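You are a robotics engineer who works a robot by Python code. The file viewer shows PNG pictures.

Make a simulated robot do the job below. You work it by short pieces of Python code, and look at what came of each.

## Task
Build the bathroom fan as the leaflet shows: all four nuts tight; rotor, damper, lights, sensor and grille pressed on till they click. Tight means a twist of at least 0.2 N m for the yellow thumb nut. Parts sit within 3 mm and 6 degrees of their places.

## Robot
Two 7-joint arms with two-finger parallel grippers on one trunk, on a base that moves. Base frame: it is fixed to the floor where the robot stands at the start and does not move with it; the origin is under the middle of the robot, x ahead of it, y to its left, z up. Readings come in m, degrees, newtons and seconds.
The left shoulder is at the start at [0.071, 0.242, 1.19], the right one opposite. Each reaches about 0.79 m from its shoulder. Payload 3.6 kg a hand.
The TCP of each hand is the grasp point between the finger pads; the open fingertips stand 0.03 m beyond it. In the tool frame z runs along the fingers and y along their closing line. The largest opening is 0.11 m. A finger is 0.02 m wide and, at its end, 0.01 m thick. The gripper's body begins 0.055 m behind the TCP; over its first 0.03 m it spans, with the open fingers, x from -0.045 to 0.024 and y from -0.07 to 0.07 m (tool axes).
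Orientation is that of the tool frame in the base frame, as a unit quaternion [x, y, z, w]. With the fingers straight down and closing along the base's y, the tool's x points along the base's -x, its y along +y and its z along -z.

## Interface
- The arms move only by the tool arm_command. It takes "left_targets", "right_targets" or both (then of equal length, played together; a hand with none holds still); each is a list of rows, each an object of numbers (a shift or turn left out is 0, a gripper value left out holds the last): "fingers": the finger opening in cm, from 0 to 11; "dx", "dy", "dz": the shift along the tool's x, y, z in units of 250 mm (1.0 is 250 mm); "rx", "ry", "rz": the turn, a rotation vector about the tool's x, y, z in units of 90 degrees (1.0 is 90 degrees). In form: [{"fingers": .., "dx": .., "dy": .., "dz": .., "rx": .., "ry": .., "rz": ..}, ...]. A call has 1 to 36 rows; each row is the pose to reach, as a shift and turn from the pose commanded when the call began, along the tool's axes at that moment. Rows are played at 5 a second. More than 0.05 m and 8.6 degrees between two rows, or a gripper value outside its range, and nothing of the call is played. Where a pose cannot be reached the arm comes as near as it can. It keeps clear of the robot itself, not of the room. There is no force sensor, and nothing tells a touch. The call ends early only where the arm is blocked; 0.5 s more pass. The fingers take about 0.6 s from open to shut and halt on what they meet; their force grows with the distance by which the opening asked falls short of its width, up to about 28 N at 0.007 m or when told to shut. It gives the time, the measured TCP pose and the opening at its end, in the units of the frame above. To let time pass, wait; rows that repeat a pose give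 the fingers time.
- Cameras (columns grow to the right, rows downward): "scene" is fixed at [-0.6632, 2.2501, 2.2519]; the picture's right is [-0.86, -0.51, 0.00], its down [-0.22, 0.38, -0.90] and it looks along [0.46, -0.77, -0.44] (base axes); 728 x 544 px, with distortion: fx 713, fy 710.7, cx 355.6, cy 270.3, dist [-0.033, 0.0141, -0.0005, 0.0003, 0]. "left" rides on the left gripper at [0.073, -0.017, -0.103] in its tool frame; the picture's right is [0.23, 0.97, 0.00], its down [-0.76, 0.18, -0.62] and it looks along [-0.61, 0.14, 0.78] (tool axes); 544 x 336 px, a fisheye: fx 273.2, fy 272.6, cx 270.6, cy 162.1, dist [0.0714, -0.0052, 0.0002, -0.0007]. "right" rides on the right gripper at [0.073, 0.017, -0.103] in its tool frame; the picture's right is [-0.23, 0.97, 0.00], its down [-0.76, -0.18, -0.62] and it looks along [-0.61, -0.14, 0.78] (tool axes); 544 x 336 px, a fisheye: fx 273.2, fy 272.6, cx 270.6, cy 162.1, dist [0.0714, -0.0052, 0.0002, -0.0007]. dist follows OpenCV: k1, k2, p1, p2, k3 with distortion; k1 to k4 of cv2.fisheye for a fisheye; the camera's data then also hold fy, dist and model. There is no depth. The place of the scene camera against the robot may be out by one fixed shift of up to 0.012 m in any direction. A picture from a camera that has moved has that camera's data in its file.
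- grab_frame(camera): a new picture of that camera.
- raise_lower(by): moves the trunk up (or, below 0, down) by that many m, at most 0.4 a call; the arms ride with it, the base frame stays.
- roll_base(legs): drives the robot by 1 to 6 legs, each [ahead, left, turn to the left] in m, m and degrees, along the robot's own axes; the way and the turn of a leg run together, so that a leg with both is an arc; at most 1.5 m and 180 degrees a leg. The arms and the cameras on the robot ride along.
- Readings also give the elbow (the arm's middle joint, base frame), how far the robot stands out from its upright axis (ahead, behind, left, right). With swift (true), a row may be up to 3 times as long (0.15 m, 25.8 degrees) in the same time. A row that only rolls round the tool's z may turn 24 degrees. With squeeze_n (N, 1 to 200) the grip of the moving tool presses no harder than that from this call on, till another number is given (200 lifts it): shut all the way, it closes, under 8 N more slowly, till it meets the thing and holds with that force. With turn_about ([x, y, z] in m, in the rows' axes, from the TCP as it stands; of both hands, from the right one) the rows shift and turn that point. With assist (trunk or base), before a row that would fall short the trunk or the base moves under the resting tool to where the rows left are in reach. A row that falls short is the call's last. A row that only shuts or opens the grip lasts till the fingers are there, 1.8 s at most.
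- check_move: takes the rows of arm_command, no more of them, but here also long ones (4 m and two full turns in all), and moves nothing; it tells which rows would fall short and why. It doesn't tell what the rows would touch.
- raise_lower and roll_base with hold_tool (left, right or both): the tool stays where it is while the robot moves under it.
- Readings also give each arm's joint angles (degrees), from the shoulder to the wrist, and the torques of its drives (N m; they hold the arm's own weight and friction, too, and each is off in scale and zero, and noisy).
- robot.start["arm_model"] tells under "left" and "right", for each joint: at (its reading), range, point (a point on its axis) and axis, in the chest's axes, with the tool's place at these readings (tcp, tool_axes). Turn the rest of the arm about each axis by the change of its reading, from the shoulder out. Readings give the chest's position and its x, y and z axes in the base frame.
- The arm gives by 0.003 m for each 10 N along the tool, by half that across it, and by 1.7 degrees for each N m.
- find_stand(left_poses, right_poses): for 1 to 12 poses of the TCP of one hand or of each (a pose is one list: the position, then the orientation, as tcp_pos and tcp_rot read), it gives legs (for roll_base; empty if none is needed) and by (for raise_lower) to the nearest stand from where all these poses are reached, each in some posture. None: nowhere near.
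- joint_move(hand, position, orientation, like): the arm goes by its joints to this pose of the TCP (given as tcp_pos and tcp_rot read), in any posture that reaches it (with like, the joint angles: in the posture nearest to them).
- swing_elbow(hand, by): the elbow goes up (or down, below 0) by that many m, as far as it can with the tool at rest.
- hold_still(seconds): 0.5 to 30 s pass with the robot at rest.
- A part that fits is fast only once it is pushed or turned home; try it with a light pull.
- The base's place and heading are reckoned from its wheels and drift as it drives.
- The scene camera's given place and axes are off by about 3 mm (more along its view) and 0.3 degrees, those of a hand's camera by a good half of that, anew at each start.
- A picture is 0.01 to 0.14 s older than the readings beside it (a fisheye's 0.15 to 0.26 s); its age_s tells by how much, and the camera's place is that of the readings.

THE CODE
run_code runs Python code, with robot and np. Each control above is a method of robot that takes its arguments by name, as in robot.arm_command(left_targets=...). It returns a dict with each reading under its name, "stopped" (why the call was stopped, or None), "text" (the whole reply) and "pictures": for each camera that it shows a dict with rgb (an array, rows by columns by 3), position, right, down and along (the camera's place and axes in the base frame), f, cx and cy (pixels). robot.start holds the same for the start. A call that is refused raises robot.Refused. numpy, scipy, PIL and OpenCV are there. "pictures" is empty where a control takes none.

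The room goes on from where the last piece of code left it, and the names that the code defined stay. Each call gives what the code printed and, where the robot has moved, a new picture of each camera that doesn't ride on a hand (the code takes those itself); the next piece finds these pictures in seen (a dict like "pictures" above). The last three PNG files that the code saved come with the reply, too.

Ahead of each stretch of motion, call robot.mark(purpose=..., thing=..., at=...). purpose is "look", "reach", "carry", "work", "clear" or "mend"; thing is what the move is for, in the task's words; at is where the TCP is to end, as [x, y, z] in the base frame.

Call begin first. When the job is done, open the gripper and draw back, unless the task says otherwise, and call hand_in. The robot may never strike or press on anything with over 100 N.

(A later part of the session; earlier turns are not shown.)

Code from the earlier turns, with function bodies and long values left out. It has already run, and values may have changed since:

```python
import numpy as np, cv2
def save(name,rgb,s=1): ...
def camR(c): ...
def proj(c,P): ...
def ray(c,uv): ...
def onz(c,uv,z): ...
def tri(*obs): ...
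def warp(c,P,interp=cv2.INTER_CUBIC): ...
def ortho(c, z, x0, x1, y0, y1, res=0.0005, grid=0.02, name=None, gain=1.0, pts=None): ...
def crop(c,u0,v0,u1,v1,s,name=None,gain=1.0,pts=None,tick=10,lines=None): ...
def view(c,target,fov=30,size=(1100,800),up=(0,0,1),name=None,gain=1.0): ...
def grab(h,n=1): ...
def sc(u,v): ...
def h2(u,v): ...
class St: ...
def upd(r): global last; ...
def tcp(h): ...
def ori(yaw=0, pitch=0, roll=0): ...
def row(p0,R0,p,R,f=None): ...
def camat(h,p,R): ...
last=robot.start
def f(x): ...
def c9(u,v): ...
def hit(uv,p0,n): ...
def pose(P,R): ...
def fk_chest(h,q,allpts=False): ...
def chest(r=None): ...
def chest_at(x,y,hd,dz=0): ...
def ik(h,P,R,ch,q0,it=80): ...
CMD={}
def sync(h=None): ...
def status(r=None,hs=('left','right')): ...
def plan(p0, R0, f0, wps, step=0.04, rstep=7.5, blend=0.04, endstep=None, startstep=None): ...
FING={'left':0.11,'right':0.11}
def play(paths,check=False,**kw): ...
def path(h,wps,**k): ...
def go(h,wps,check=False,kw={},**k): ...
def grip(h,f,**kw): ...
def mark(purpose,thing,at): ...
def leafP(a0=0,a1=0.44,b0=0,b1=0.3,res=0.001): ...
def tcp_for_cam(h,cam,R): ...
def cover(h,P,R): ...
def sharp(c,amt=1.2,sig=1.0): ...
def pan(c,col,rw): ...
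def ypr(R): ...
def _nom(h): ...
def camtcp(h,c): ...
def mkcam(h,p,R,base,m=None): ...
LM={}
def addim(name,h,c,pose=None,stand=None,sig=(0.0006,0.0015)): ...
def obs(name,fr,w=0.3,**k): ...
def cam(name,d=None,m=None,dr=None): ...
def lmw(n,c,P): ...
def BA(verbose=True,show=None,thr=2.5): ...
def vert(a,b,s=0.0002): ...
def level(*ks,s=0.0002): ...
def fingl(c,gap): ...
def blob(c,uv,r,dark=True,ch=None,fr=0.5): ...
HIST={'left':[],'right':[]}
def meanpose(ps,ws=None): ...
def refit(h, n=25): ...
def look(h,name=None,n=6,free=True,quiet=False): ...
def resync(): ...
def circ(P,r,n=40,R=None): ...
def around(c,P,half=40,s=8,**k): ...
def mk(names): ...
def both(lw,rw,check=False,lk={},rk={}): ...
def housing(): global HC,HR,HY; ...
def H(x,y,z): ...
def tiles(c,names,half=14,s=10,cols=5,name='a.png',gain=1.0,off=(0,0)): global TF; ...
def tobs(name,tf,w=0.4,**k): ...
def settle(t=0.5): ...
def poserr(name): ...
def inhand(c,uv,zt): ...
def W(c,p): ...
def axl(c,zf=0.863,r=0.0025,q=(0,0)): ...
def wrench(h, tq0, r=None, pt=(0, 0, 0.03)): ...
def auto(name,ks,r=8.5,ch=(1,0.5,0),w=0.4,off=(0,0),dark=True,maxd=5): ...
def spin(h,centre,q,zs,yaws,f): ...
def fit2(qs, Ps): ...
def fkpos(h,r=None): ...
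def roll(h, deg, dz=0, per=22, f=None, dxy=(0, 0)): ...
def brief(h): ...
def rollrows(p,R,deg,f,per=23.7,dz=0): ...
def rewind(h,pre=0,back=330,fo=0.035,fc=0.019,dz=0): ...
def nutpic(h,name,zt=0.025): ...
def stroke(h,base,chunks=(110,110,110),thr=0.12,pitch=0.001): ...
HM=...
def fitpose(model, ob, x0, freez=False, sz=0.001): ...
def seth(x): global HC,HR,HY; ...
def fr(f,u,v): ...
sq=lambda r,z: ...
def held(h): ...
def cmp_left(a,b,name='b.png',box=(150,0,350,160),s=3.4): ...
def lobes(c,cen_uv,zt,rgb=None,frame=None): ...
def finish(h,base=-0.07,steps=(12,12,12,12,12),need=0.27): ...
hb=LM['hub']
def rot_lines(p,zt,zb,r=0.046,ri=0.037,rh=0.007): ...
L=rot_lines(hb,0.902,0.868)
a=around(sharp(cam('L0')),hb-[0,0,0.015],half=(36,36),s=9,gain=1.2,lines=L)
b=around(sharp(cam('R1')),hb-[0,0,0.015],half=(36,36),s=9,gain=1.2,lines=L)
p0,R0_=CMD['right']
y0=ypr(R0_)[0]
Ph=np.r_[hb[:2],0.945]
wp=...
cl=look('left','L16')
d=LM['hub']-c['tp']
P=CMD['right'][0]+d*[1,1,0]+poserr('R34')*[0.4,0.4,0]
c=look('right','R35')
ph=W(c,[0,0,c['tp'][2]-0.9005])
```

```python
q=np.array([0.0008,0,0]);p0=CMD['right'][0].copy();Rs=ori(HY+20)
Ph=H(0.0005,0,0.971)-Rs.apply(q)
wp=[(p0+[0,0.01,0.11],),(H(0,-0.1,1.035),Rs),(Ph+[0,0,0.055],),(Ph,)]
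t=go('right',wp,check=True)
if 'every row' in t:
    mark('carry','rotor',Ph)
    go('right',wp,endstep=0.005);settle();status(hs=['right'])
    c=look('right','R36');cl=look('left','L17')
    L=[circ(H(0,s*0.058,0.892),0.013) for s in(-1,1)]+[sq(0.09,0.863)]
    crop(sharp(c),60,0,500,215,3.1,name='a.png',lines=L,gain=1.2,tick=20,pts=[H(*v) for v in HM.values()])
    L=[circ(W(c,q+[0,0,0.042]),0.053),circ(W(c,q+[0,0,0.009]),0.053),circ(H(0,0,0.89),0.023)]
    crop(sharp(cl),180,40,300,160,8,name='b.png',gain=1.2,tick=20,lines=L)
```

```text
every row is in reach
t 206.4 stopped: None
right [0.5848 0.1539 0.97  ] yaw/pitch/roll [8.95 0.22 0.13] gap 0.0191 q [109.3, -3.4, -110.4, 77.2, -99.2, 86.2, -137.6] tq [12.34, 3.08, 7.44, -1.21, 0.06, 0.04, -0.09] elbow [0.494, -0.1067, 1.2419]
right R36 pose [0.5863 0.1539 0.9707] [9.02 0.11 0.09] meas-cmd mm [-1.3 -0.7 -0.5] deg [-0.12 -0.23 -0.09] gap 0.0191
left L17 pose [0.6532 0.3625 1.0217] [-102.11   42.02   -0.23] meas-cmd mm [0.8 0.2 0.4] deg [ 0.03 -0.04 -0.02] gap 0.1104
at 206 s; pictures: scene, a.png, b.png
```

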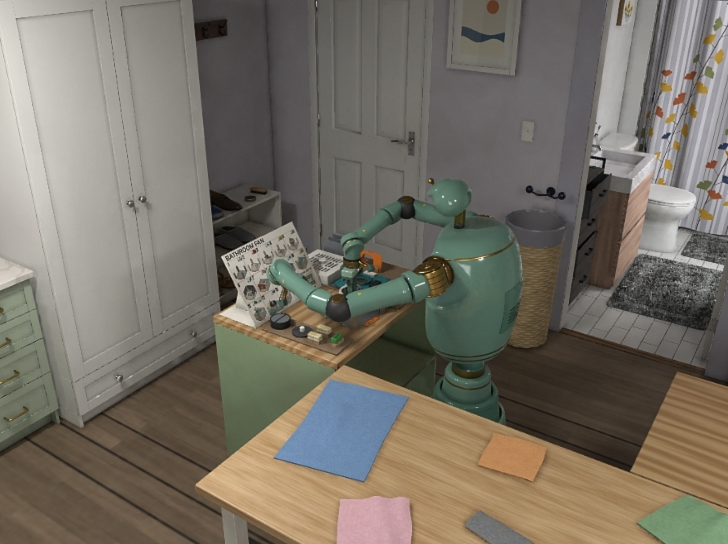

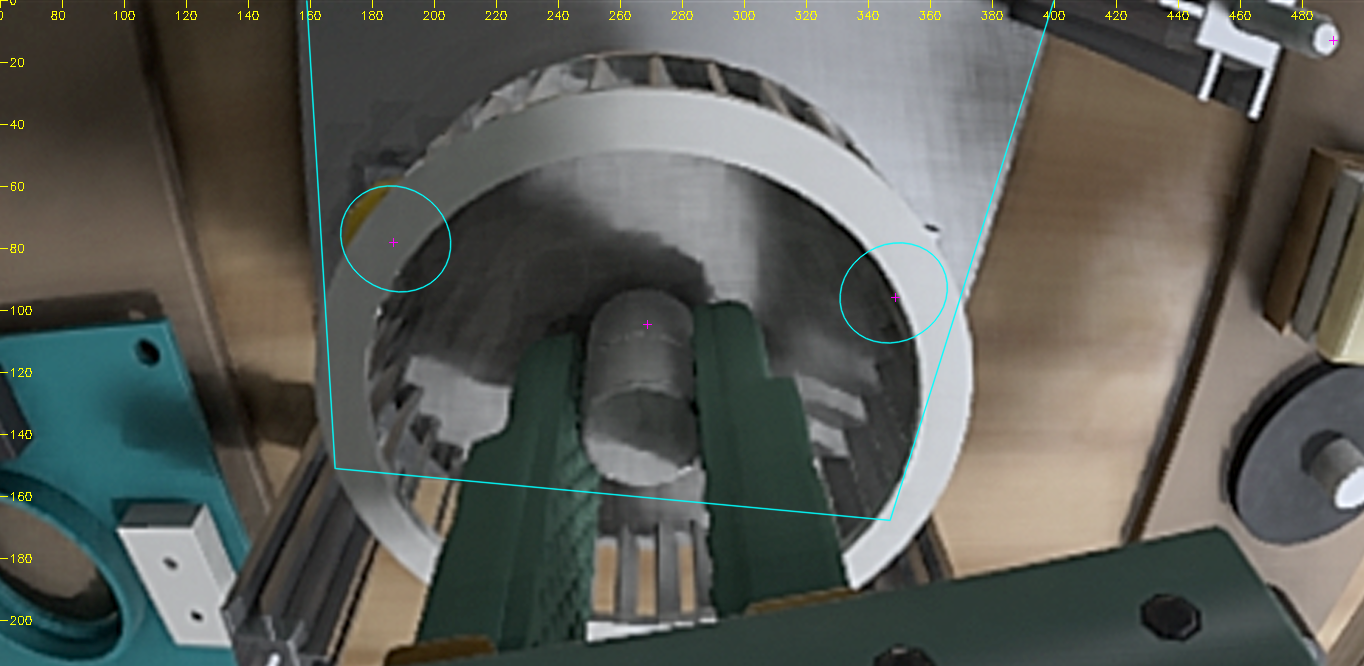

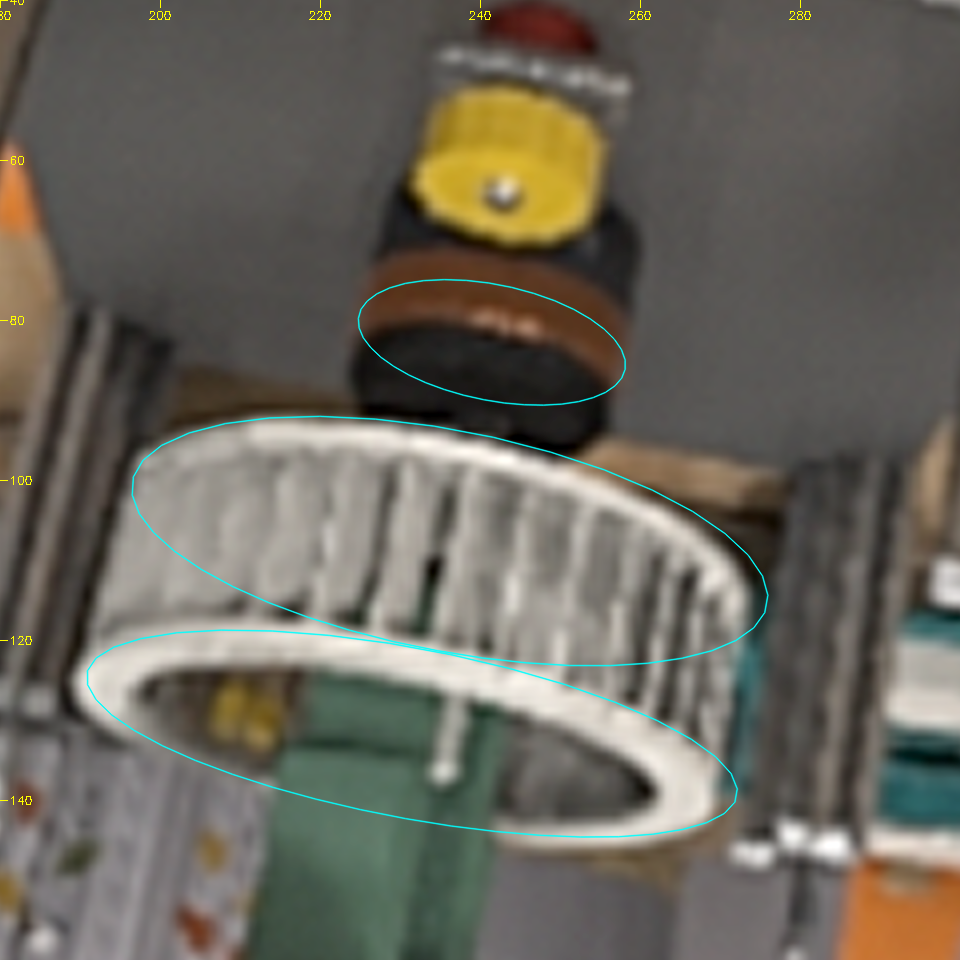

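```python
def edges(c,P,N,half=3.0,ch=(1,1,1),pol=0):
    # P: 3-D points on a model outline, N: a second point just outside of each; gives the edge pixels found along those directions
    g=(c['rgb'].astype(np.float32)@np.array(ch,np.float32)).astype(np.float32);a=proj(c,P);b=proj(c,N)
    t=np.gradient(a,axis=0);n=np.stack([t[:,1],-t[:,0]],-1);n/=np.linalg.norm(n,axis=1)[:,None];n*=np.sign(((b-a)*n).sum(1))[:,None]
    s=np.arange(-half-.5,half+.51,0.125);uv=a[:,None]+s[None,:,None]*n[:,None]
    pr=cv2.remap(g,uv[...,0].astype(np.float32),uv[...,1].astype(np.float32),cv2.INTER_CUBIC);d=pr[:,8:]-pr[:,:-8];s2=s[4:-4]
    d=np.abs(d) if pol==0 else d*pol
    off=[];st=[]
    for r in d:
        i=r.argmax();w=np.clip(r-0.6*r[i],0,None)*(np.abs(s2-s2[i])<1.5);off.append((w*s2).sum()/max(w.sum(),1e-9));st.append(r[i])
    return np.array(off),np.array(st),a,n
def arc(P,r,a0,a1,n=12,R=None):
    a=np.radians(np.linspace(a0,a1,n));q=np.stack([np.cos(a),np.sin(a),0*a],-1);q=q if R is None else R.apply(q)
    return np.array(P)+r*q,np.array(P)+(r+0.001)*q
def seg(A,B,out,n=12):
    P=np.linspace(A,B,n);return P,P+0.001*np.array(out)
def rep(tag,c,PN,**k):
    o,s,a,n=edges(c,*PN,**k);mm=1/np.abs(((proj(c,PN[1])-a)*n).sum(1));print(tag,'px',np.round(np.median(o),2),'mm',np.round(np.median(o*mm),2),np.round(o*mm,1));return np.median(o*mm)
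ex=HR.apply([1,0,0]);ey=HR.apply([0,1,0]);rc=W(c,q+[0,0,0.009])
for s in(-1,1):
    rep('ring %d'%s,cl,arc(rc,0.053,HY+90-s*(90-9)-10,HY+90-s*(90-9)+10,7),pol=-1)
    rep('rotor side %d'%s,cl,seg(rc+s*ex*0.0523+ey*0.008-[0,0,0.004],rc+s*ex*0.0523+ey*0.008-[0,0,0.03],s*ex,7),pol=-1)
    rep('band %d'%s,cl,seg(H(s*0.023,0.001,0.886),H(s*0.023,0.001,0.893),s*ex,5),ch=(1,0,-1),pol=-1)
    rep('plate %d'%s,c,seg(H(-0.045,s*0.09,0.863),H(-0.015,s*0.09,0.863),s*ey,8),half=4,ch=(-1,0,1),pol=-1)
print(rc,HC,HR.inv().apply(rc-HC))
auto('R36','dFL',r=7,ch=(0,1,1));auto('R36','wL1 wL2',r=4.5,ch=(1,1,1))
```

```text
ring -1 px 1.18 mm 1.5 [1.4 1.2 1.3 1.5 1.8 2.2 2.6]
rotor side -1 px 0.61 mm 0.8 [0.9 1.5 1.1 0.7 0.8 0.5 0.6]
band -1 px 0.21 mm 0.28 [0.1 0.1 0.3 0.9 1.2]
plate -1 px 0.37 mm 0.3 [0.2 0.4 0.2 0.3 0.2 1.  0.3 0.5]
ring 1 px -2.6 mm -3.53 [-3.6 -3.6 -3.5 -3.4 -3.5 -3.7 -3.5]
rotor side 1 px -2.36 mm -3.06 [-3.2 -3.4 -3.  -3.3 -2.7 -2.6 -3.1]
band 1 px -0.34 mm -0.46 [-0.6 -0.7 -0.5  0.2  0.2]
plate 1 px 0.13 mm 0.11 [-0.1  0.2  0.1  0.1  0.2 -0.   0.   0.2]
[0.5855 0.1538 0.9617] [0.5858 0.1543 0.    ] [-0.0001 -0.0005  0.9617]
dFL [107.74 113.64] [0.61 0.84]
wL1 [114.92 181.72] [0.89 0.58]
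wL2 [123.31 198.67] [0.9  0.48]
at 206 s; pictures: none, as the robot has not moved
```

```python
TQ0=last['right_joint torques']
p,Rr=CMD['right'];cen=p+Rr.apply(q)+ex*0.0019+ey*0.0005
pts=spin('right',cen,q,[0.970,0.968,0.966,0.964,0.962,0.960,0.958],HY+np.array([20,17,12,6,0,-7,-13]),0.008)
mark('work','rotor',np.r_[cen[:2],0.946])
play({'right':pts});brief('right');print(wrench('right',TQ0))
```

```text
t 208.1 z 0.9591 fk 0.9598 cmd 0.9580 dxy [-0.5 -0.6] lag 0.2 q7 -105.3 tq [11.81, 2.81, 7.48, -1.27, -0.04, -0.06, -0.07] gap 0.0191
[-0.4868 -0.3695  1.0535]
at 208 s; pictures: scene
```

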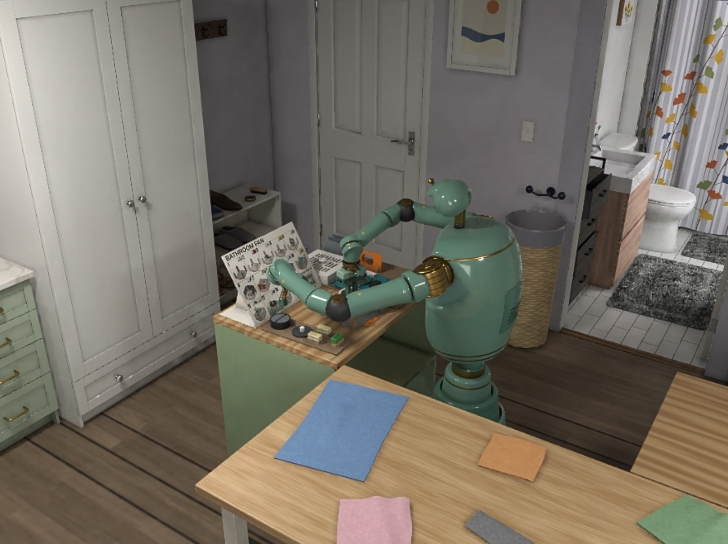

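```python
def press(h,zs,TQ0,stopF=30):
    p,R=CMD[h]
    for z in zs:
        play({h:plan(CMD[h][0],R,FING[h],[(np.r_[p[:2],z],)],step=0.008)});F=wrench(h,TQ0)
        print('cmd %.4f z %.4f fk %.4f'%(z,last[h+'_tcp_pos'][2],fkpos(h)[2]),'F',np.round(F,1),'gap',last[h+'_finger_gap'])
        if F[2]>stopF or last['stopped']: break
press('right',[0.950,0.946,0.942,0.938],TQ0)
settle();c=look('right','R37',free=False);cl=look('left','L18')
around(sharp(c),W(c,[0,0,0.015]),half=(45,45),s=7,name='a.png',gain=1.2,lines=[circ(W(c,q+[0,0,0.0075]),0.01)])
L=[circ(H(0,0,0.906),0.053),circ(H(0,0,0.939),0.053)]
crop(sharp(cl),180,40,300,160,8,name='b.png',gain=1.2,tick=20,lines=L);
```

```text
cmd 0.9500 z 0.9510 fk 0.9516 F [ 0.2 -1.   1.5] gap 0.0191
cmd 0.9460 z 0.9488 fk 0.9502 F [-0.1 -1.2  6.5] gap 0.0191
cmd 0.9420 z 0.9488 fk 0.9500 F [ 0.1 -2.3 16.6] gap 0.0191
cmd 0.9380 z 0.9488 fk 0.9494 F [-1.1 -2.7 25.6] gap 0.0191
right R37 pose [0.5883 0.1536 0.9491] [-23.97   0.02  -0.07] meas-cmd mm [-0.5 -0.3 11.1] deg [ 0.06 -0.04 -0.03] gap 0.0191
left L18 pose [0.6523 0.362  1.0216] [-102.08   42.05   -0.29] meas-cmd mm [-1.  -0.6  0.3] deg [-0.04 -0.1   0.11] gap 0.1104
frame (222, 88, 7)
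at 211 s; pictures: scene, a.png, b.png
```

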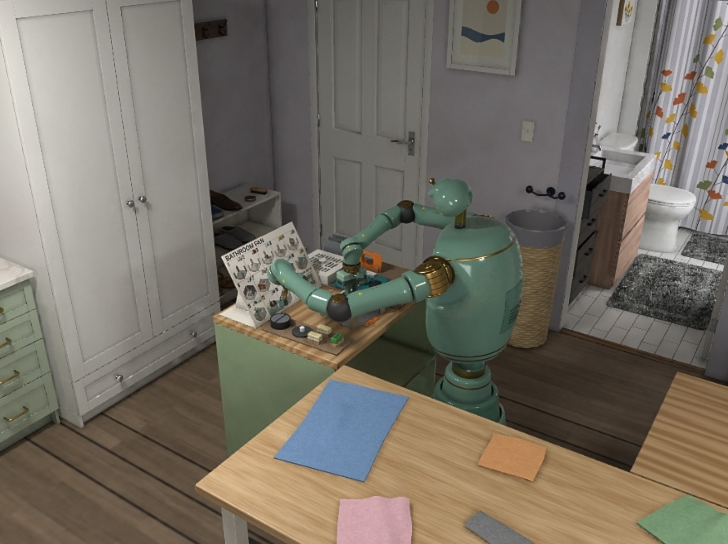

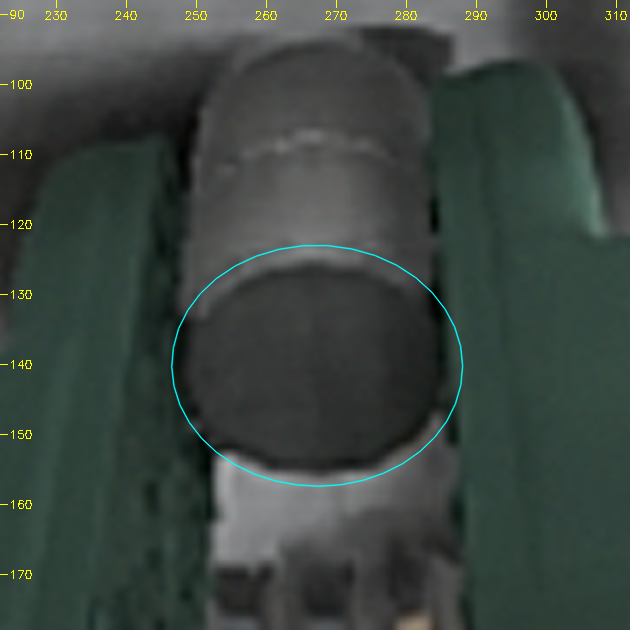

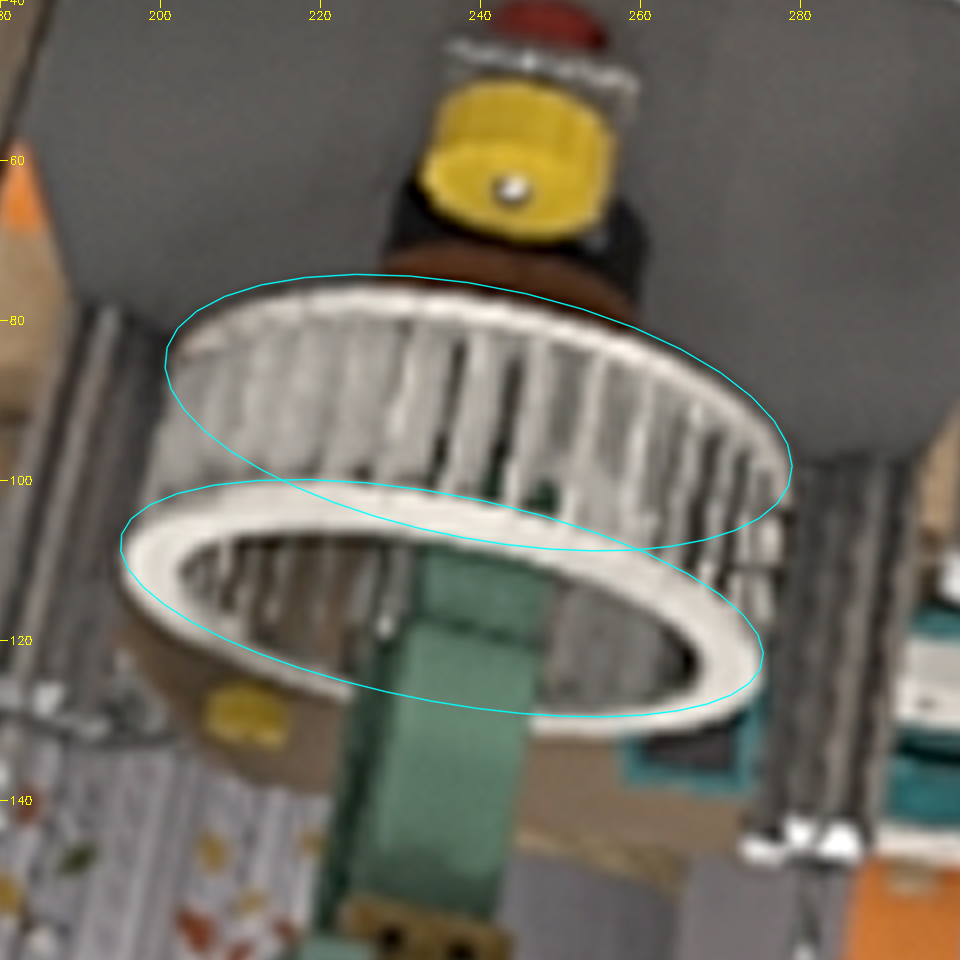

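```python
mark('work','rotor',np.r_[cen[:2],0.953])
press('right',[0.9535],TQ0)
settle();cl2=look('left',None,quiet=True)
print(wrench('right',TQ0),last['right_tcp_pos'],fkpos('right'))
cmp_left(cl,cl2,box=(185,50,290,150),s=6)
```

```text
cmd 0.9535 z 0.9537 fk 0.9541 F [-1.1  0.9  0.7] gap 0.0191
[-1.7047  0.9563  1.1018] [0.5888, 0.1535, 0.9538] [0.5882 0.153  0.9541]
at 213 s; pictures: scene, b.png
```

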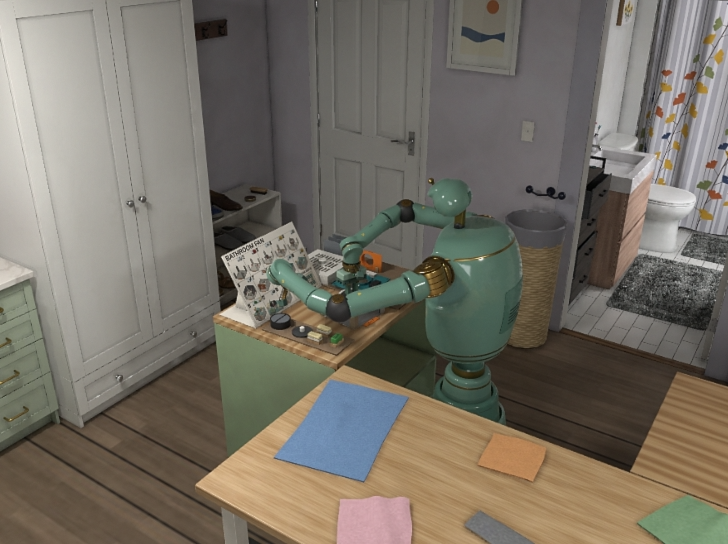

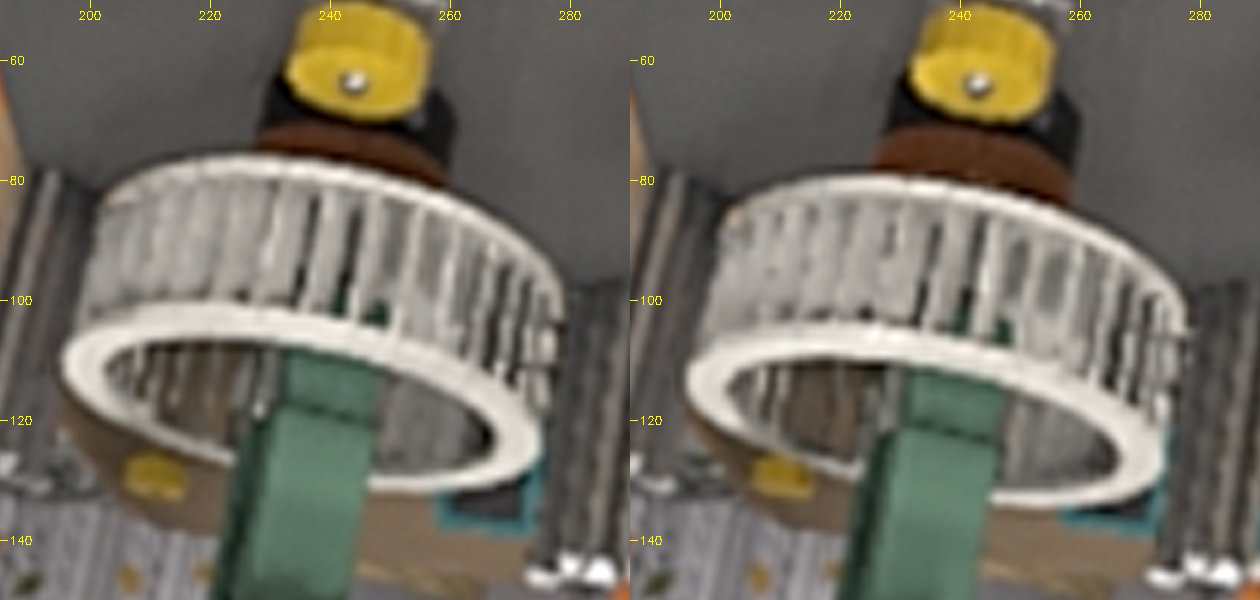

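```python
p,Rr=CMD['right'];cen=p+Rr.apply(q)+[-0.0004,-0.0002,0]
mark('mend','rotor',np.r_[cen[:2],0.949])
pts=spin('right',cen,q,[0.958,0.964,0.969,0.970,0.970,0.967,0.964,0.961,0.958,0.955],HY+np.array([-13,-13,-13,-13,-13,-9,-4,1,6,10]),0.008)
play({'right':pts});brief('right');F=wrench('right',TQ0);print(F)
if F[2]<4: press('right',[0.9505,0.949,0.9475,0.946,0.944,0.941,0.937,0.933],TQ0,stopF=36)
```

```text
t 215.6 z 0.9561 fk 0.9552 cmd 0.9550 dxy [1.1 0.6] lag -0.1 q7 -128.1 tq [12.23, 1.85, 6.94, -1.34, -0.11, -0.09, -0.1] gap 0.0191
[-0.7724 -0.408   1.5602]
cmd 0.9505 z 0.9518 fk 0.9519 F [0.1 0.1 0.8] gap 0.0191
cmd 0.9490 z 0.9517 fk 0.9514 F [-0.8 -0.5  2.6] gap 0.0191
cmd 0.9475 z 0.9510 fk 0.9506 F [ 0.2 -1.3  5.2] gap 0.0191
cmd 0.9460 z 0.9510 fk 0.9504 F [ 0.7 -0.3  8.9] gap 0.0191
cmd 0.9440 z 0.9510 fk 0.9505 F [-0.  -0.4 13.6] gap 0.0191
cmd 0.9410 z 0.9510 fk 0.9500 F [-0.6 -1.3 16.3] gap 0.0191
cmd 0.9370 z 0.9509 fk 0.9511 F [-1.8 -1.2 26.7] gap 0.0191
cmd 0.9330 z 0.9493 fk 0.9505 F [-2.4 -1.8 30.8] gap 0.0192
at 220 s; pictures: scene
```

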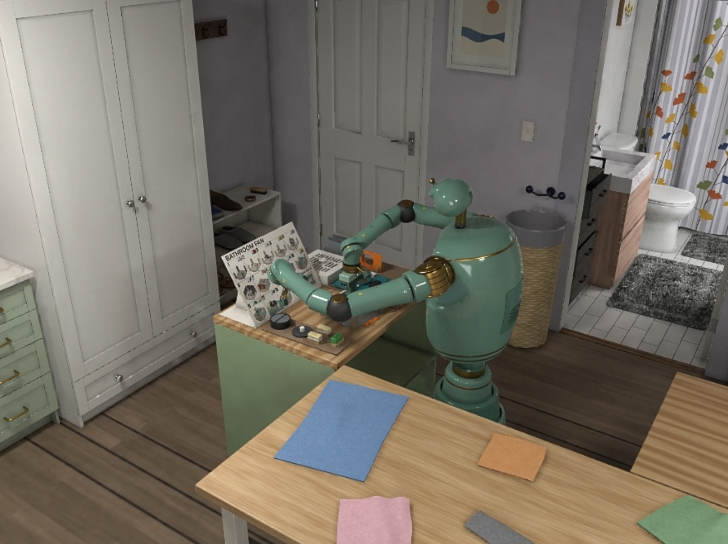

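```python
settle();c=look('right','R38',free=False);cl3=look('left',None,quiet=True)
around(sharp(c),W(c,[0,0,0.015]),half=(45,45),s=7,name='a.png',gain=1.2,lines=[circ(W(c,q+[0,0,0.0075]),0.01)])
def rotor_h(cl):
    a=rep('rotor bottom',cl,arc(H(0,0,0.907),0.053,HY+70,HY+110,9),half=4,pol=-1);b=rep('nut',cl,arc(H(0,0.058,0.882),0.0125,HY+60,HY+120,7),ch=(1,1,-2),pol=-1);print('rel',a-b)
for k in(cl,cl2,cl3): rotor_h(k)
press('right',[0.950,0.952],TQ0);settle();cl4=look('left',None,quiet=True);rotor_h(cl4);print(wrench('right',TQ0))
```

```text
right R38 pose [0.5889 0.1542 0.9493] [-1.21  0.28 -0.14] meas-cmd mm [ 0.4  0.2 16.3] deg [ 0.14 -0.28 -0.27] gap 0.019
frame (222, 88, 7)
rotor bottom px -1.04 mm -2.62 [-2.6 -2.5 -2.7 -2.8 -3.  -2.3 -3.1 -2.5 -2.5]
nut px -0.28 mm -0.57 [-0.9 -0.7 -0.5 -0.5 -0.2 -0.6 -0.6]
rel -2.052749585729062
rotor bottom px -3.78 mm -9.6 [ -9.3  -9.4  -9.6  -9.9 -10.   -9.8  -9.6  -9.3  -9.3]
nut px -0.74 mm -1.58 [-2.4 -2.  -1.7 -1.6 -1.2 -1.3 -1.4]
rel -8.01949682551604
rotor bottom px -1.23 mm -3.14 [-3.1 -2.5 -3.2 -2.6 -3.2 -3.1 -3.2 -2.6 -3.3]
nut px -0.48 mm -0.97 [-1.4 -0.9 -1.1 -0.7 -0.7 -1.  -1. ]
rel -2.168324279074998
cmd 0.9500 z 0.9493 fk 0.9492 F [-1.9  0.9 -3. ] gap 0.019
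cmd 0.9520 z 0.9527 fk 0.9533 F [0.2 1.5 0.3] gap 0.019
rotor bottom px -3.85 mm -9.87 [ -9.8  -9.7  -9.9 -10.  -10.1  -9.9  -9.9  -9.5  -9.4]
nut px -0.89 mm -1.9 [-2.8 -2.3 -2.2 -1.9 -1.4 -1.4 -1.3]
rel -7.969894046363894
[-0.3188  1.7101  1.0195]
at 223 s; pictures: scene, a.png
```

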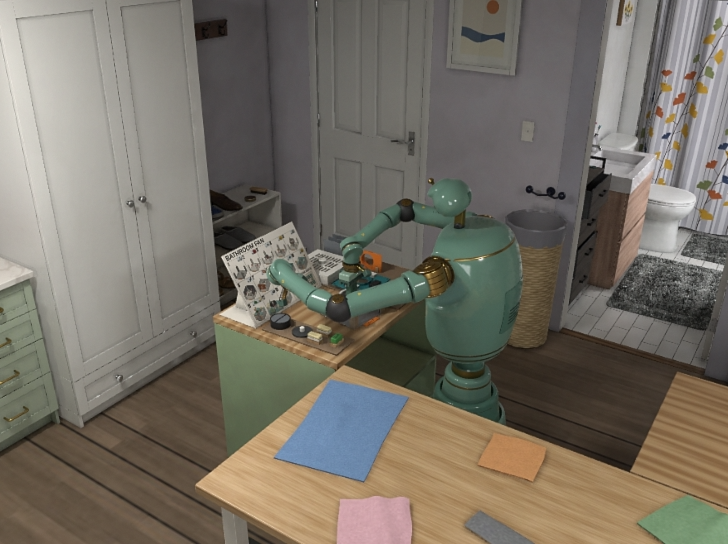

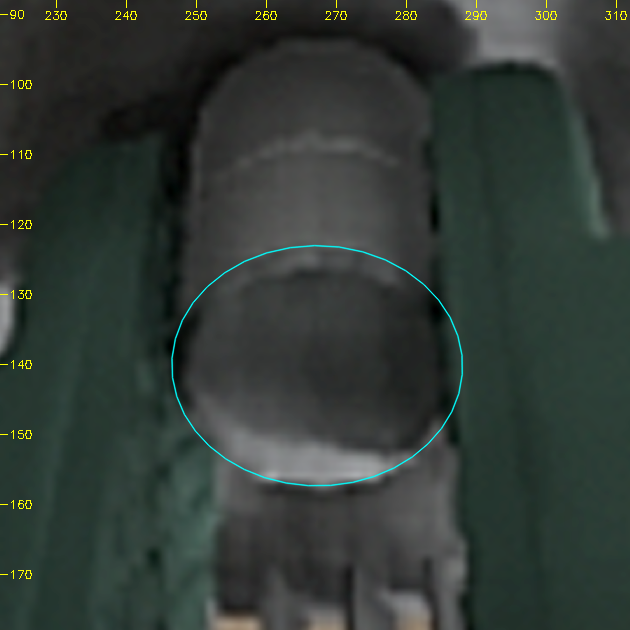

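```python
mark('mend','rotor',np.r_[cen[:2],0.941])
pts=spin('right',cen,q,[0.958,0.965,0.971,0.974,0.974,0.969,0.965,0.962,0.959,0.956,0.954],HY+np.array([10,10,10,10,10,8,3,-2,-7,-12,-15]),0.0)
play({'right':pts});brief('right');F=wrench('right',TQ0);print(F)
if F[2]<4: press('right',[0.946,0.938,0.931,0.926,0.922,0.918,0.914],TQ0,stopF=50)
settle();c=look('right','R39',free=False);cl5=look('left',None,quiet=True);rotor_h(cl5)
around(sharp(c),W(c,[0,0,0.015]),half=(45,45),s=7,name='a.png',gain=1.2,lines=[circ(W(c,q+[0,0,0.0075]),0.01)]);
```

```text
t 225.0 z 0.9556 fk 0.9545 cmd 0.9540 dxy [-0.6  1.5] lag 0.2 q7 -103.2 tq [12.0, 2.34, 7.57, -0.59, 0.04, 0.0, -0.08] gap 0.019
[ 0.0689 -0.429   0.95  ]
cmd 0.9460 z 0.9493 fk 0.9499 F [-1.1 -1.2  6.2] gap 0.019
cmd 0.9380 z 0.9493 fk 0.9502 F [-1.1 -2.  20.5] gap 0.019
cmd 0.9310 z 0.9493 fk 0.9503 F [-1.6 -3.3 35.7] gap 0.0186
!! time: 228.4
left_tcp_pos: [0.6528, 0.3628, 1.0213]
left_tcp_rot: [0.726, 0.587, -0.277, 0.227]
left_finger_gap: 0.1104
left_joint angles: [78.7, 49.4, -61.6, 72.0, 152.2, -112.3, -43.2]
left_joint torques: [15.06, 2.68, 6.3, 2.62, 0.6, 0.54, 0.04]
left_elbow: [0.3963, 0.5485, 1.1293]
right_tcp_pos: [0.5908, 0.1547, 0.9486]
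right_tcp_rot: [0.224, 0.975, 0.0, 0.001]
right_finger_gap: 0.0189
right_joint angles: [106.4, -4.1, -111.0, 75.1, -100.6, 85.1, -103.1]
right_joint torques: [11.76, 0.96, 7.3, -1.19, -0.2, -0.44, -0.14]
right_elbow: [0.4938, -0.1037, 1.2193]
right joints allow a turn about the tool's z of: [300.0, -70.0]
trunk travel left (down, up): [-0.306, 0.457]
robot x, y, heading: [0.112, 0.0874, 0.3]
stands out: [0.627, 0.317, 0.534, 0.302]
chest position: [0.1651, 0.0858, 1.192]
chest axes: [[0.9898, 0.0038, -0.1427], [-0.0038, 1.0, 0.0002], [0.1427, 0.0003, 0.9898]]
stopped in row 2 (right hand): the arm was blocked; the commanded pose is now the measured one
cmd 0.9260 z 0.9486 fk 0.9493 F [-1.5 -2.3  3. ] gap 0.0189
right R39 pose [0.5909 0.1549 0.9487] [-25.9    0.05   0.03] meas-cmd mm [0.1 0.2 0.1] deg [-0.02  0.08 -0.03] gap 0.0189
rotor bottom px -1.24 mm -3.19 [-3.  -3.  -3.  -3.2 -3.3 -3.  -3.6 -3.6 -3.6]
nut px -0.35 mm -0.7 [-0.7 -0.6 -0.8 -0.5 -0.6 -0.9 -1.1]
rel -2.4903132886225032
frame (222, 88, 7)
at 229 s; pictures: scene, a.png
```

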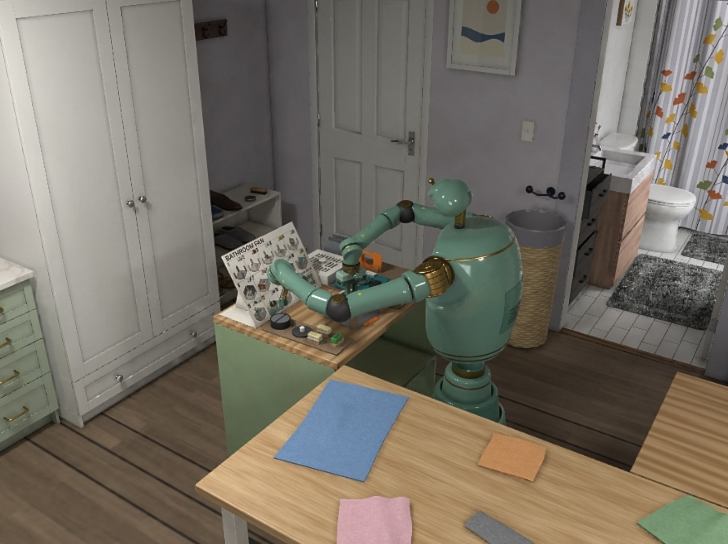

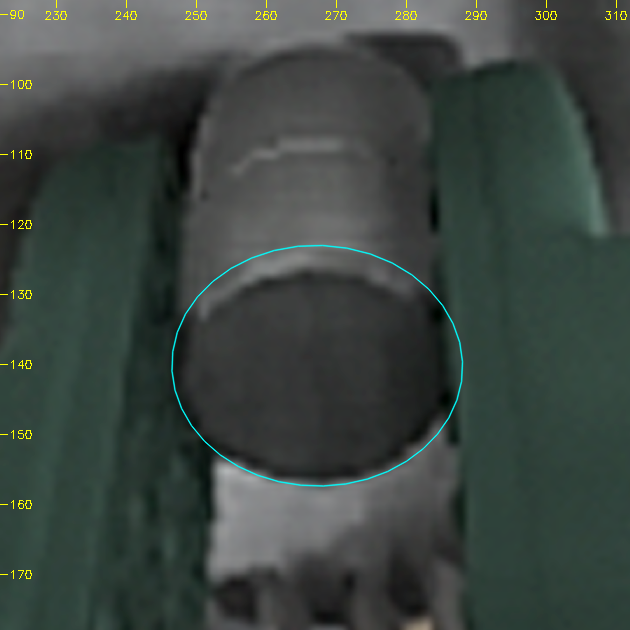

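```python
HIST['right']=[]
mark('work','rotor',CMD['right'][0]+[0,0,0.003])
z0=CMD['right'][0][2]
for dz in(0.001,0.002,0.003):
    press('right',[z0+dz],TQ0);settle();rotor_h(look('left',None,quiet=True));print(last['right_joint torques'])
    if fkpos('right')[2]>0.9515: break
```

```text
cmd 0.9496 z 0.9486 fk 0.9499 F [-1.8 -1.8  0.8] gap 0.0189
rotor bottom px -1.25 mm -3.22 [-2.7 -2.8 -3.  -3.4 -3.2 -3.  -3.6 -3.5 -4.2]
nut px -0.41 mm -0.85 [-1.  -0.4 -0.6 -0.7 -0.9 -1.2 -1.3]
rel -2.3713168927906283
[12.12, 1.4, 7.44, -1.55, -0.33, -0.46, -0.11]
cmd 0.9506 z 0.9486 fk 0.9496 F [-1.2 -0.6 -3.2] gap 0.0189
rotor bottom px -1.12 mm -2.87 [-2.4 -2.9 -2.9 -2.8 -2.7 -3.2 -2.9 -3.7 -4.2]
nut px -0.27 mm -0.57 [-0.5 -0.5 -0.6 -0.5 -0.9 -1.3 -1.6]
rel -2.2959049603967046
[13.7, 2.28, 8.86, -1.7, -0.3, -0.25, -0.1]
cmd 0.9516 z 0.9486 fk 0.9493 F [-3.2 -2.  -2.3] gap 0.0189
rotor bottom px -1.14 mm -2.91 [-2.5 -2.9 -2.8 -2.9 -2.7 -3.2 -2.8 -3.5 -3.4]
nut px -0.12 mm -0.25 [-0.2  0.  -0.2 -0.3 -0.5 -0.9 -1. ]
rel -2.6585003196578856
[13.87, 2.66, 9.09, -2.29, -0.52, -0.53, -0.12]
at 232 s; pictures: scene
```

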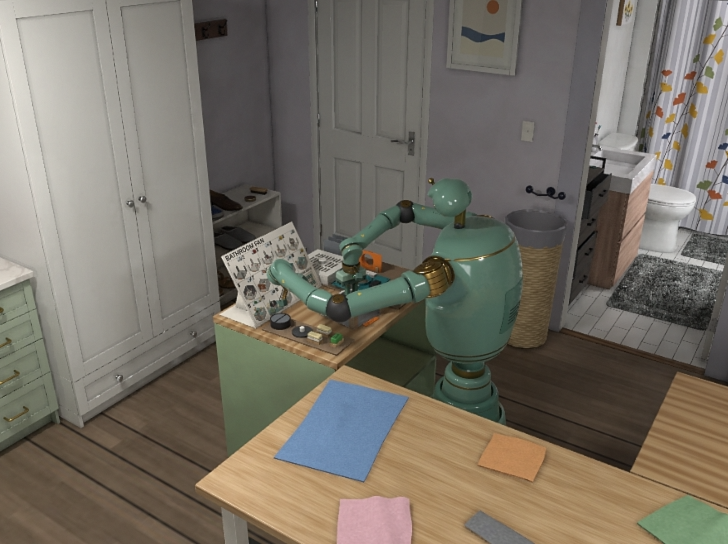

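```python
for dz in(0.004,0.005,0.006):
    press('right',[z0+dz],TQ0);settle();rotor_h(look('left',None,quiet=True));print(last['right_joint torques'])
    if fkpos('right')[2]>0.9515: break
```

```text
cmd 0.9526 z 0.9486 fk 0.9493 F [-2.9 -1.7 -5.5] gap 0.0189
rotor bottom px -1.1 mm -2.83 [-2.5 -2.8 -2.8 -2.9 -2.6 -3.1 -2.8 -3.6 -3.4]
nut px -0.2 mm -0.43 [-0.3 -0.3 -0.4 -0.4 -0.6 -1.2 -1.5]
rel -2.3999099113760933
[14.69, 2.55, 9.68, -2.34, -0.53, -0.56, -0.08]
cmd 0.9536 z 0.9522 fk 0.9535 F [-2.4 -0.4 -0.7] gap 0.0189
rotor bottom px -3.55 mm -8.97 [-8.4 -8.6 -8.8 -9.  -9.5 -9.2 -9.2 -8.9 -9. ]
nut px -0.24 mm -0.5 [-0.4 -0.4 -0.5 -0.4 -0.7 -1.2 -1.7]
rel -8.462961402775656
[13.11, 3.16, 7.61, -1.95, -0.55, -0.33, -0.07]
at 234 s; pictures: scene
```

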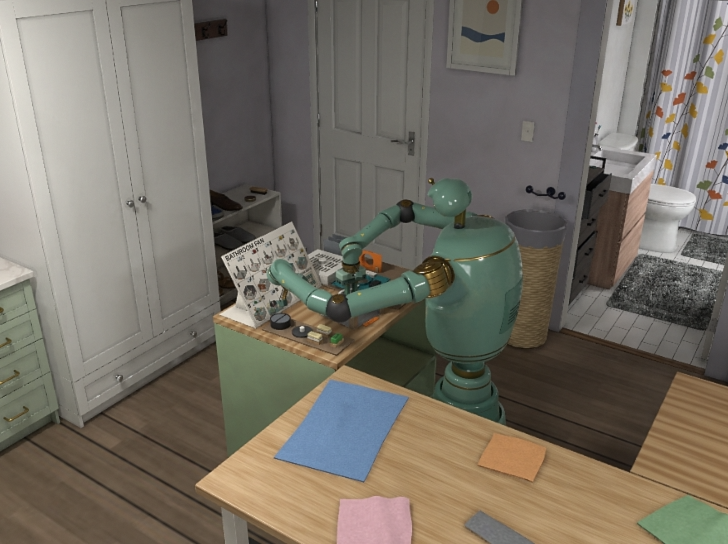

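```python
p,Rr=CMD['right'];cen=p+Rr.apply(q)+[-0.0015,-0.0006,0];y1=ypr(Rr)[0]
mark('mend','rotor',np.r_[cen[:2],0.949])
pts=spin('right',cen,q,[0.959,0.965,0.968,0.968,0.965,0.962,0.958,0.954,0.950,0.946,0.942],y1+np.array([0,0,0,0,4,8,12,15,16,16,16]),0.008)
play({'right':pts});brief('right');print(wrench('right',TQ0))
zs=fkpos('right')[2]
mark('work','rotor',np.r_[cen[:2],0.9515])
press('right',[0.9512],TQ0);settle();rotor_h(look('left',None,quiet=True));print(wrench('right',TQ0),last['right_joint torques'])
```

```text
t 236.1 z 0.9491 fk 0.9495 cmd 0.9420 dxy [0.6 1.6] lag -0.2 q7 -119.2 tq [6.17, 1.72, 1.64, -0.29, -0.22, -0.42, -0.17] gap 0.0189
[-1.9764 -1.4635 19.0591]
cmd 0.9512 z 0.9491 fk 0.9495 F [-1.1 -0.7 -0.2] gap 0.0189
rotor bottom px -0.88 mm -2.29 [-1.9 -2.1 -2.3 -2.3 -2.2 -2.6 -2.2 -3.1 -3.8]
nut px 0.02 mm 0.04 [ 0.3  0.   0.2  0.  -0.4 -1.  -1.1]
rel -2.3358845600055425
[-1.5263 -0.6376 -0.0784] [12.74, 2.42, 7.83, -1.48, -0.27, -0.21, -0.11]
at 237 s; pictures: scene
```

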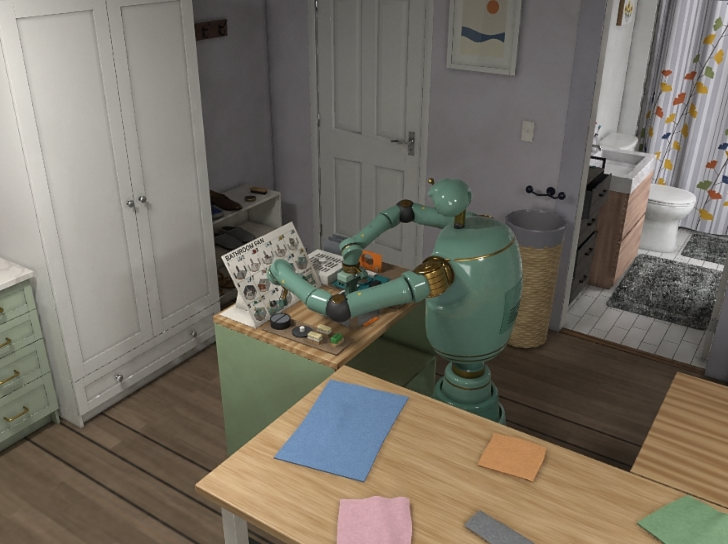

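```python
press('right',[0.9522],TQ0);settle();rotor_h(look('left',None,quiet=True));print(wrench('right',TQ0),last['right_joint torques'])
# the walls, for the next grasp
cL=cam('L16');cL0=cam('L0');cL1=cam('L1')
crop(sharp(cL),270,130,390,205,11,name='a.png',gain=1.4)
S5=grab('scene',10);addim('S5','scene',S5)
crop(sharp(cam('S5')),310,222,390,282,15,name='b.png',gain=1.4)
```

```text
cmd 0.9522 z 0.9491 fk 0.9498 F [-1.4 -0.7 -3.3] gap 0.0189
rotor bottom px -0.86 mm -2.25 [-1.8 -2.1 -2.2 -2.2 -2.2 -2.9 -2.3 -3.2 -3.6]
nut px -0.08 mm -0.18 [ 0.3  0.   0.  -0.2 -0.6 -0.9 -1. ]
rel -2.0645078559974612
[-1.742  -0.6472 -2.5053] [13.62, 2.49, 8.61, -1.82, -0.32, -0.23, -0.09]
at 238 s; pictures: scene, a.png, b.png
```

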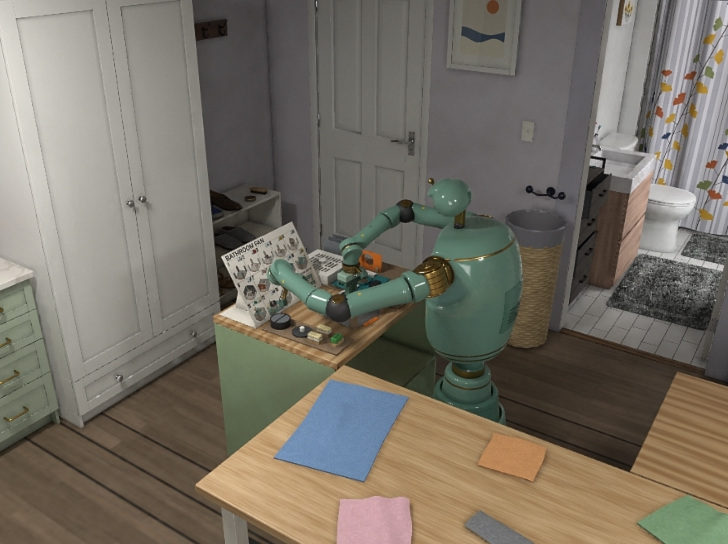

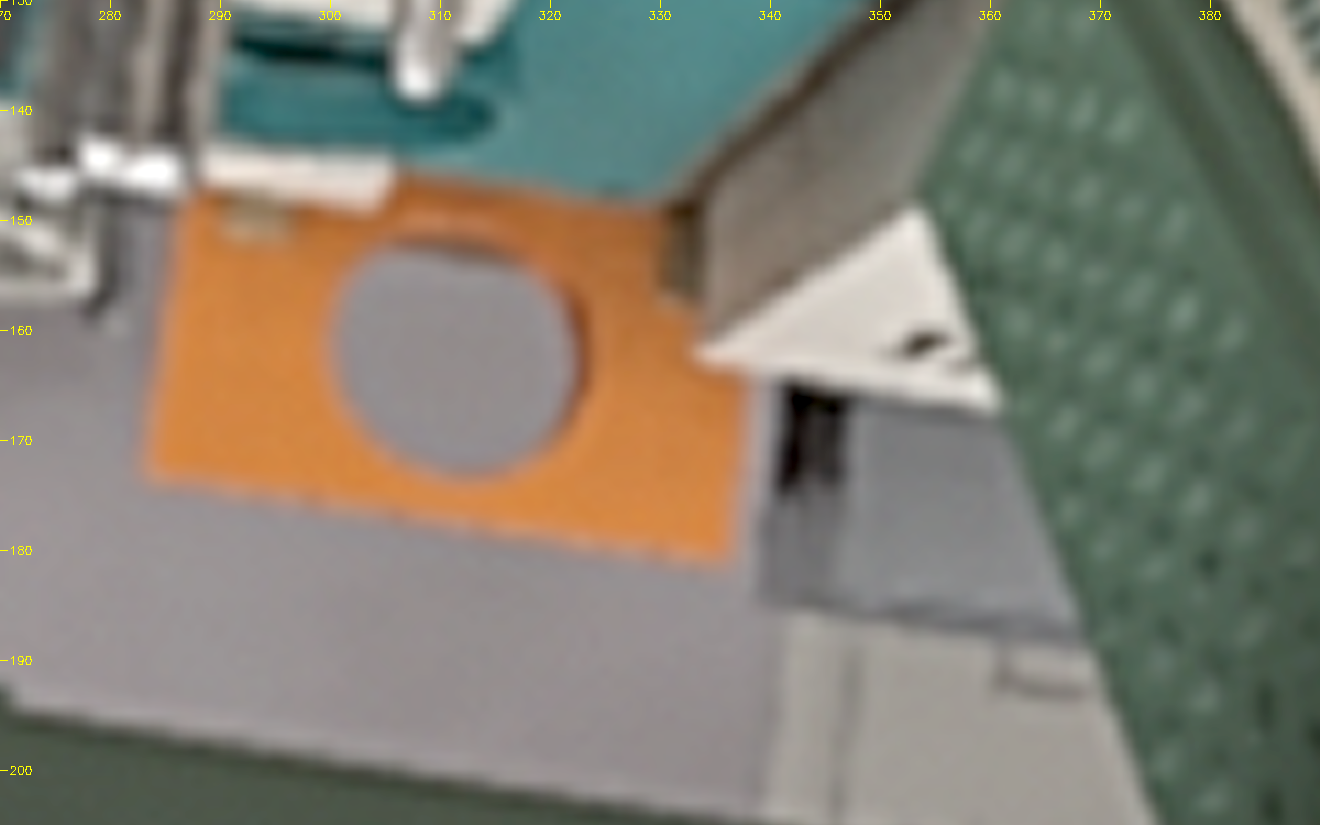

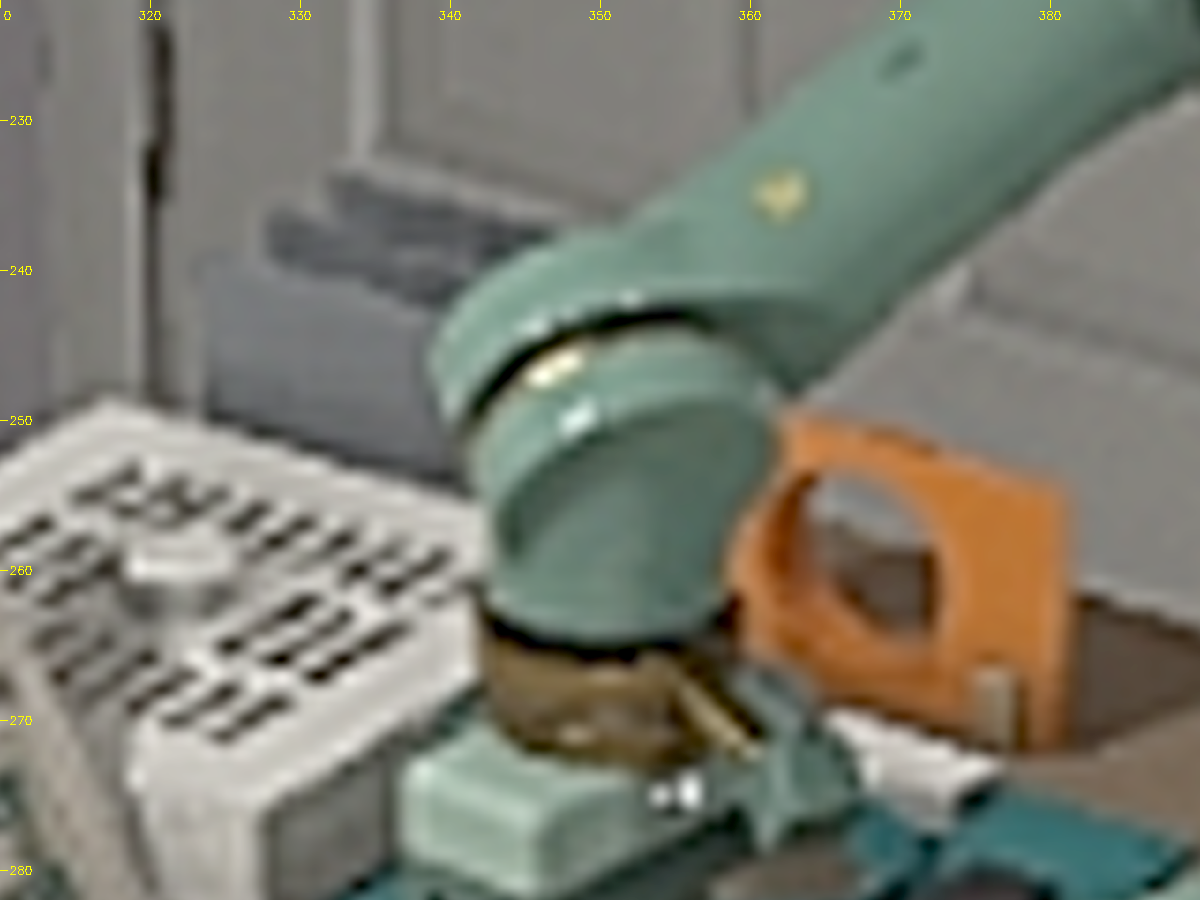

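```python
c16,c0,c1,cs,r1=cam('L16'),cam('L0'),cam('L1'),cam('S0'),cam('R1')
on=tri((c16,(283,173.3)),(cs,(381,254.5)),(c0,(17,106)),(r1,(189.7,175)));of=tri((c16,(336.3,181.5)),(cs,(353.6,246.7)),(c0,(32.5,163)));print(on,of,np.linalg.norm(on[0]-of[0]))
zt=(on[0][2]+of[0][2])/2
for uv in[(323.5,238.7),(348.7,245.5),(327.8,235.8),(331.8,233.2)]: print(uv,onz(cs,uv,zt))
for uv in[(347,185.5),(343,185),(339,184.5)]: print(uv,onz(c16,uv,zt))
def wall_lines(A,B,h=0.085): 
    A=np.array(A);B=np.array(B);return [[A,B,B-[0,0,h],A-[0,0,h],A]]
d=(of[0]-on[0]);d/=np.linalg.norm(d)
L=[]
for uv in[(323.5,238.7),(327.8,235.8),(331.8,233.2)]:
    B=onz(cs,uv,zt);L+=wall_lines(B-d*0.14,B)
L+=wall_lines(on[0],of[0])
a=crop(sharp(c0),0,130,75,215,8,gain=1.4,lines=L);b=crop(sharp(c1),0,95,60,180,8,gain=1.4,lines=L)
save('a.png',np.hstack([a,b]))
crop(sharp(c16),320,150,380,200,12,name='b.png',gain=1.4,lines=L);
```

```text
(array([ 0.6545, -0.2111,  0.9528]), [array([0.39, 0.43]), array([0.09, 0.15]), array([-0.23, -0.1 ]), array([ 0.21, -0.39])]) (array([ 0.7958, -0.2194,  0.9535]), [array([0.33, 0.43]), array([0.25, 0.3 ]), array([-0.01,  0.14])]) 0.14152720490345336
(323.5, 238.7) [ 0.9611 -0.2293  0.9532]
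(348.7, 245.5) [ 0.8241 -0.2225  0.9532]
(327.8, 235.8) [ 0.9622 -0.2672  0.9532]
(331.8, 233.2) [ 0.9625 -0.302   0.9532]
(347, 185.5) [ 0.8349 -0.2651  0.9532]
(343, 185) [ 0.8236 -0.2661  0.9532]
(339, 184.5) [ 0.8123 -0.2672  0.9532]
at 238 s; pictures: a.png, b.png
```

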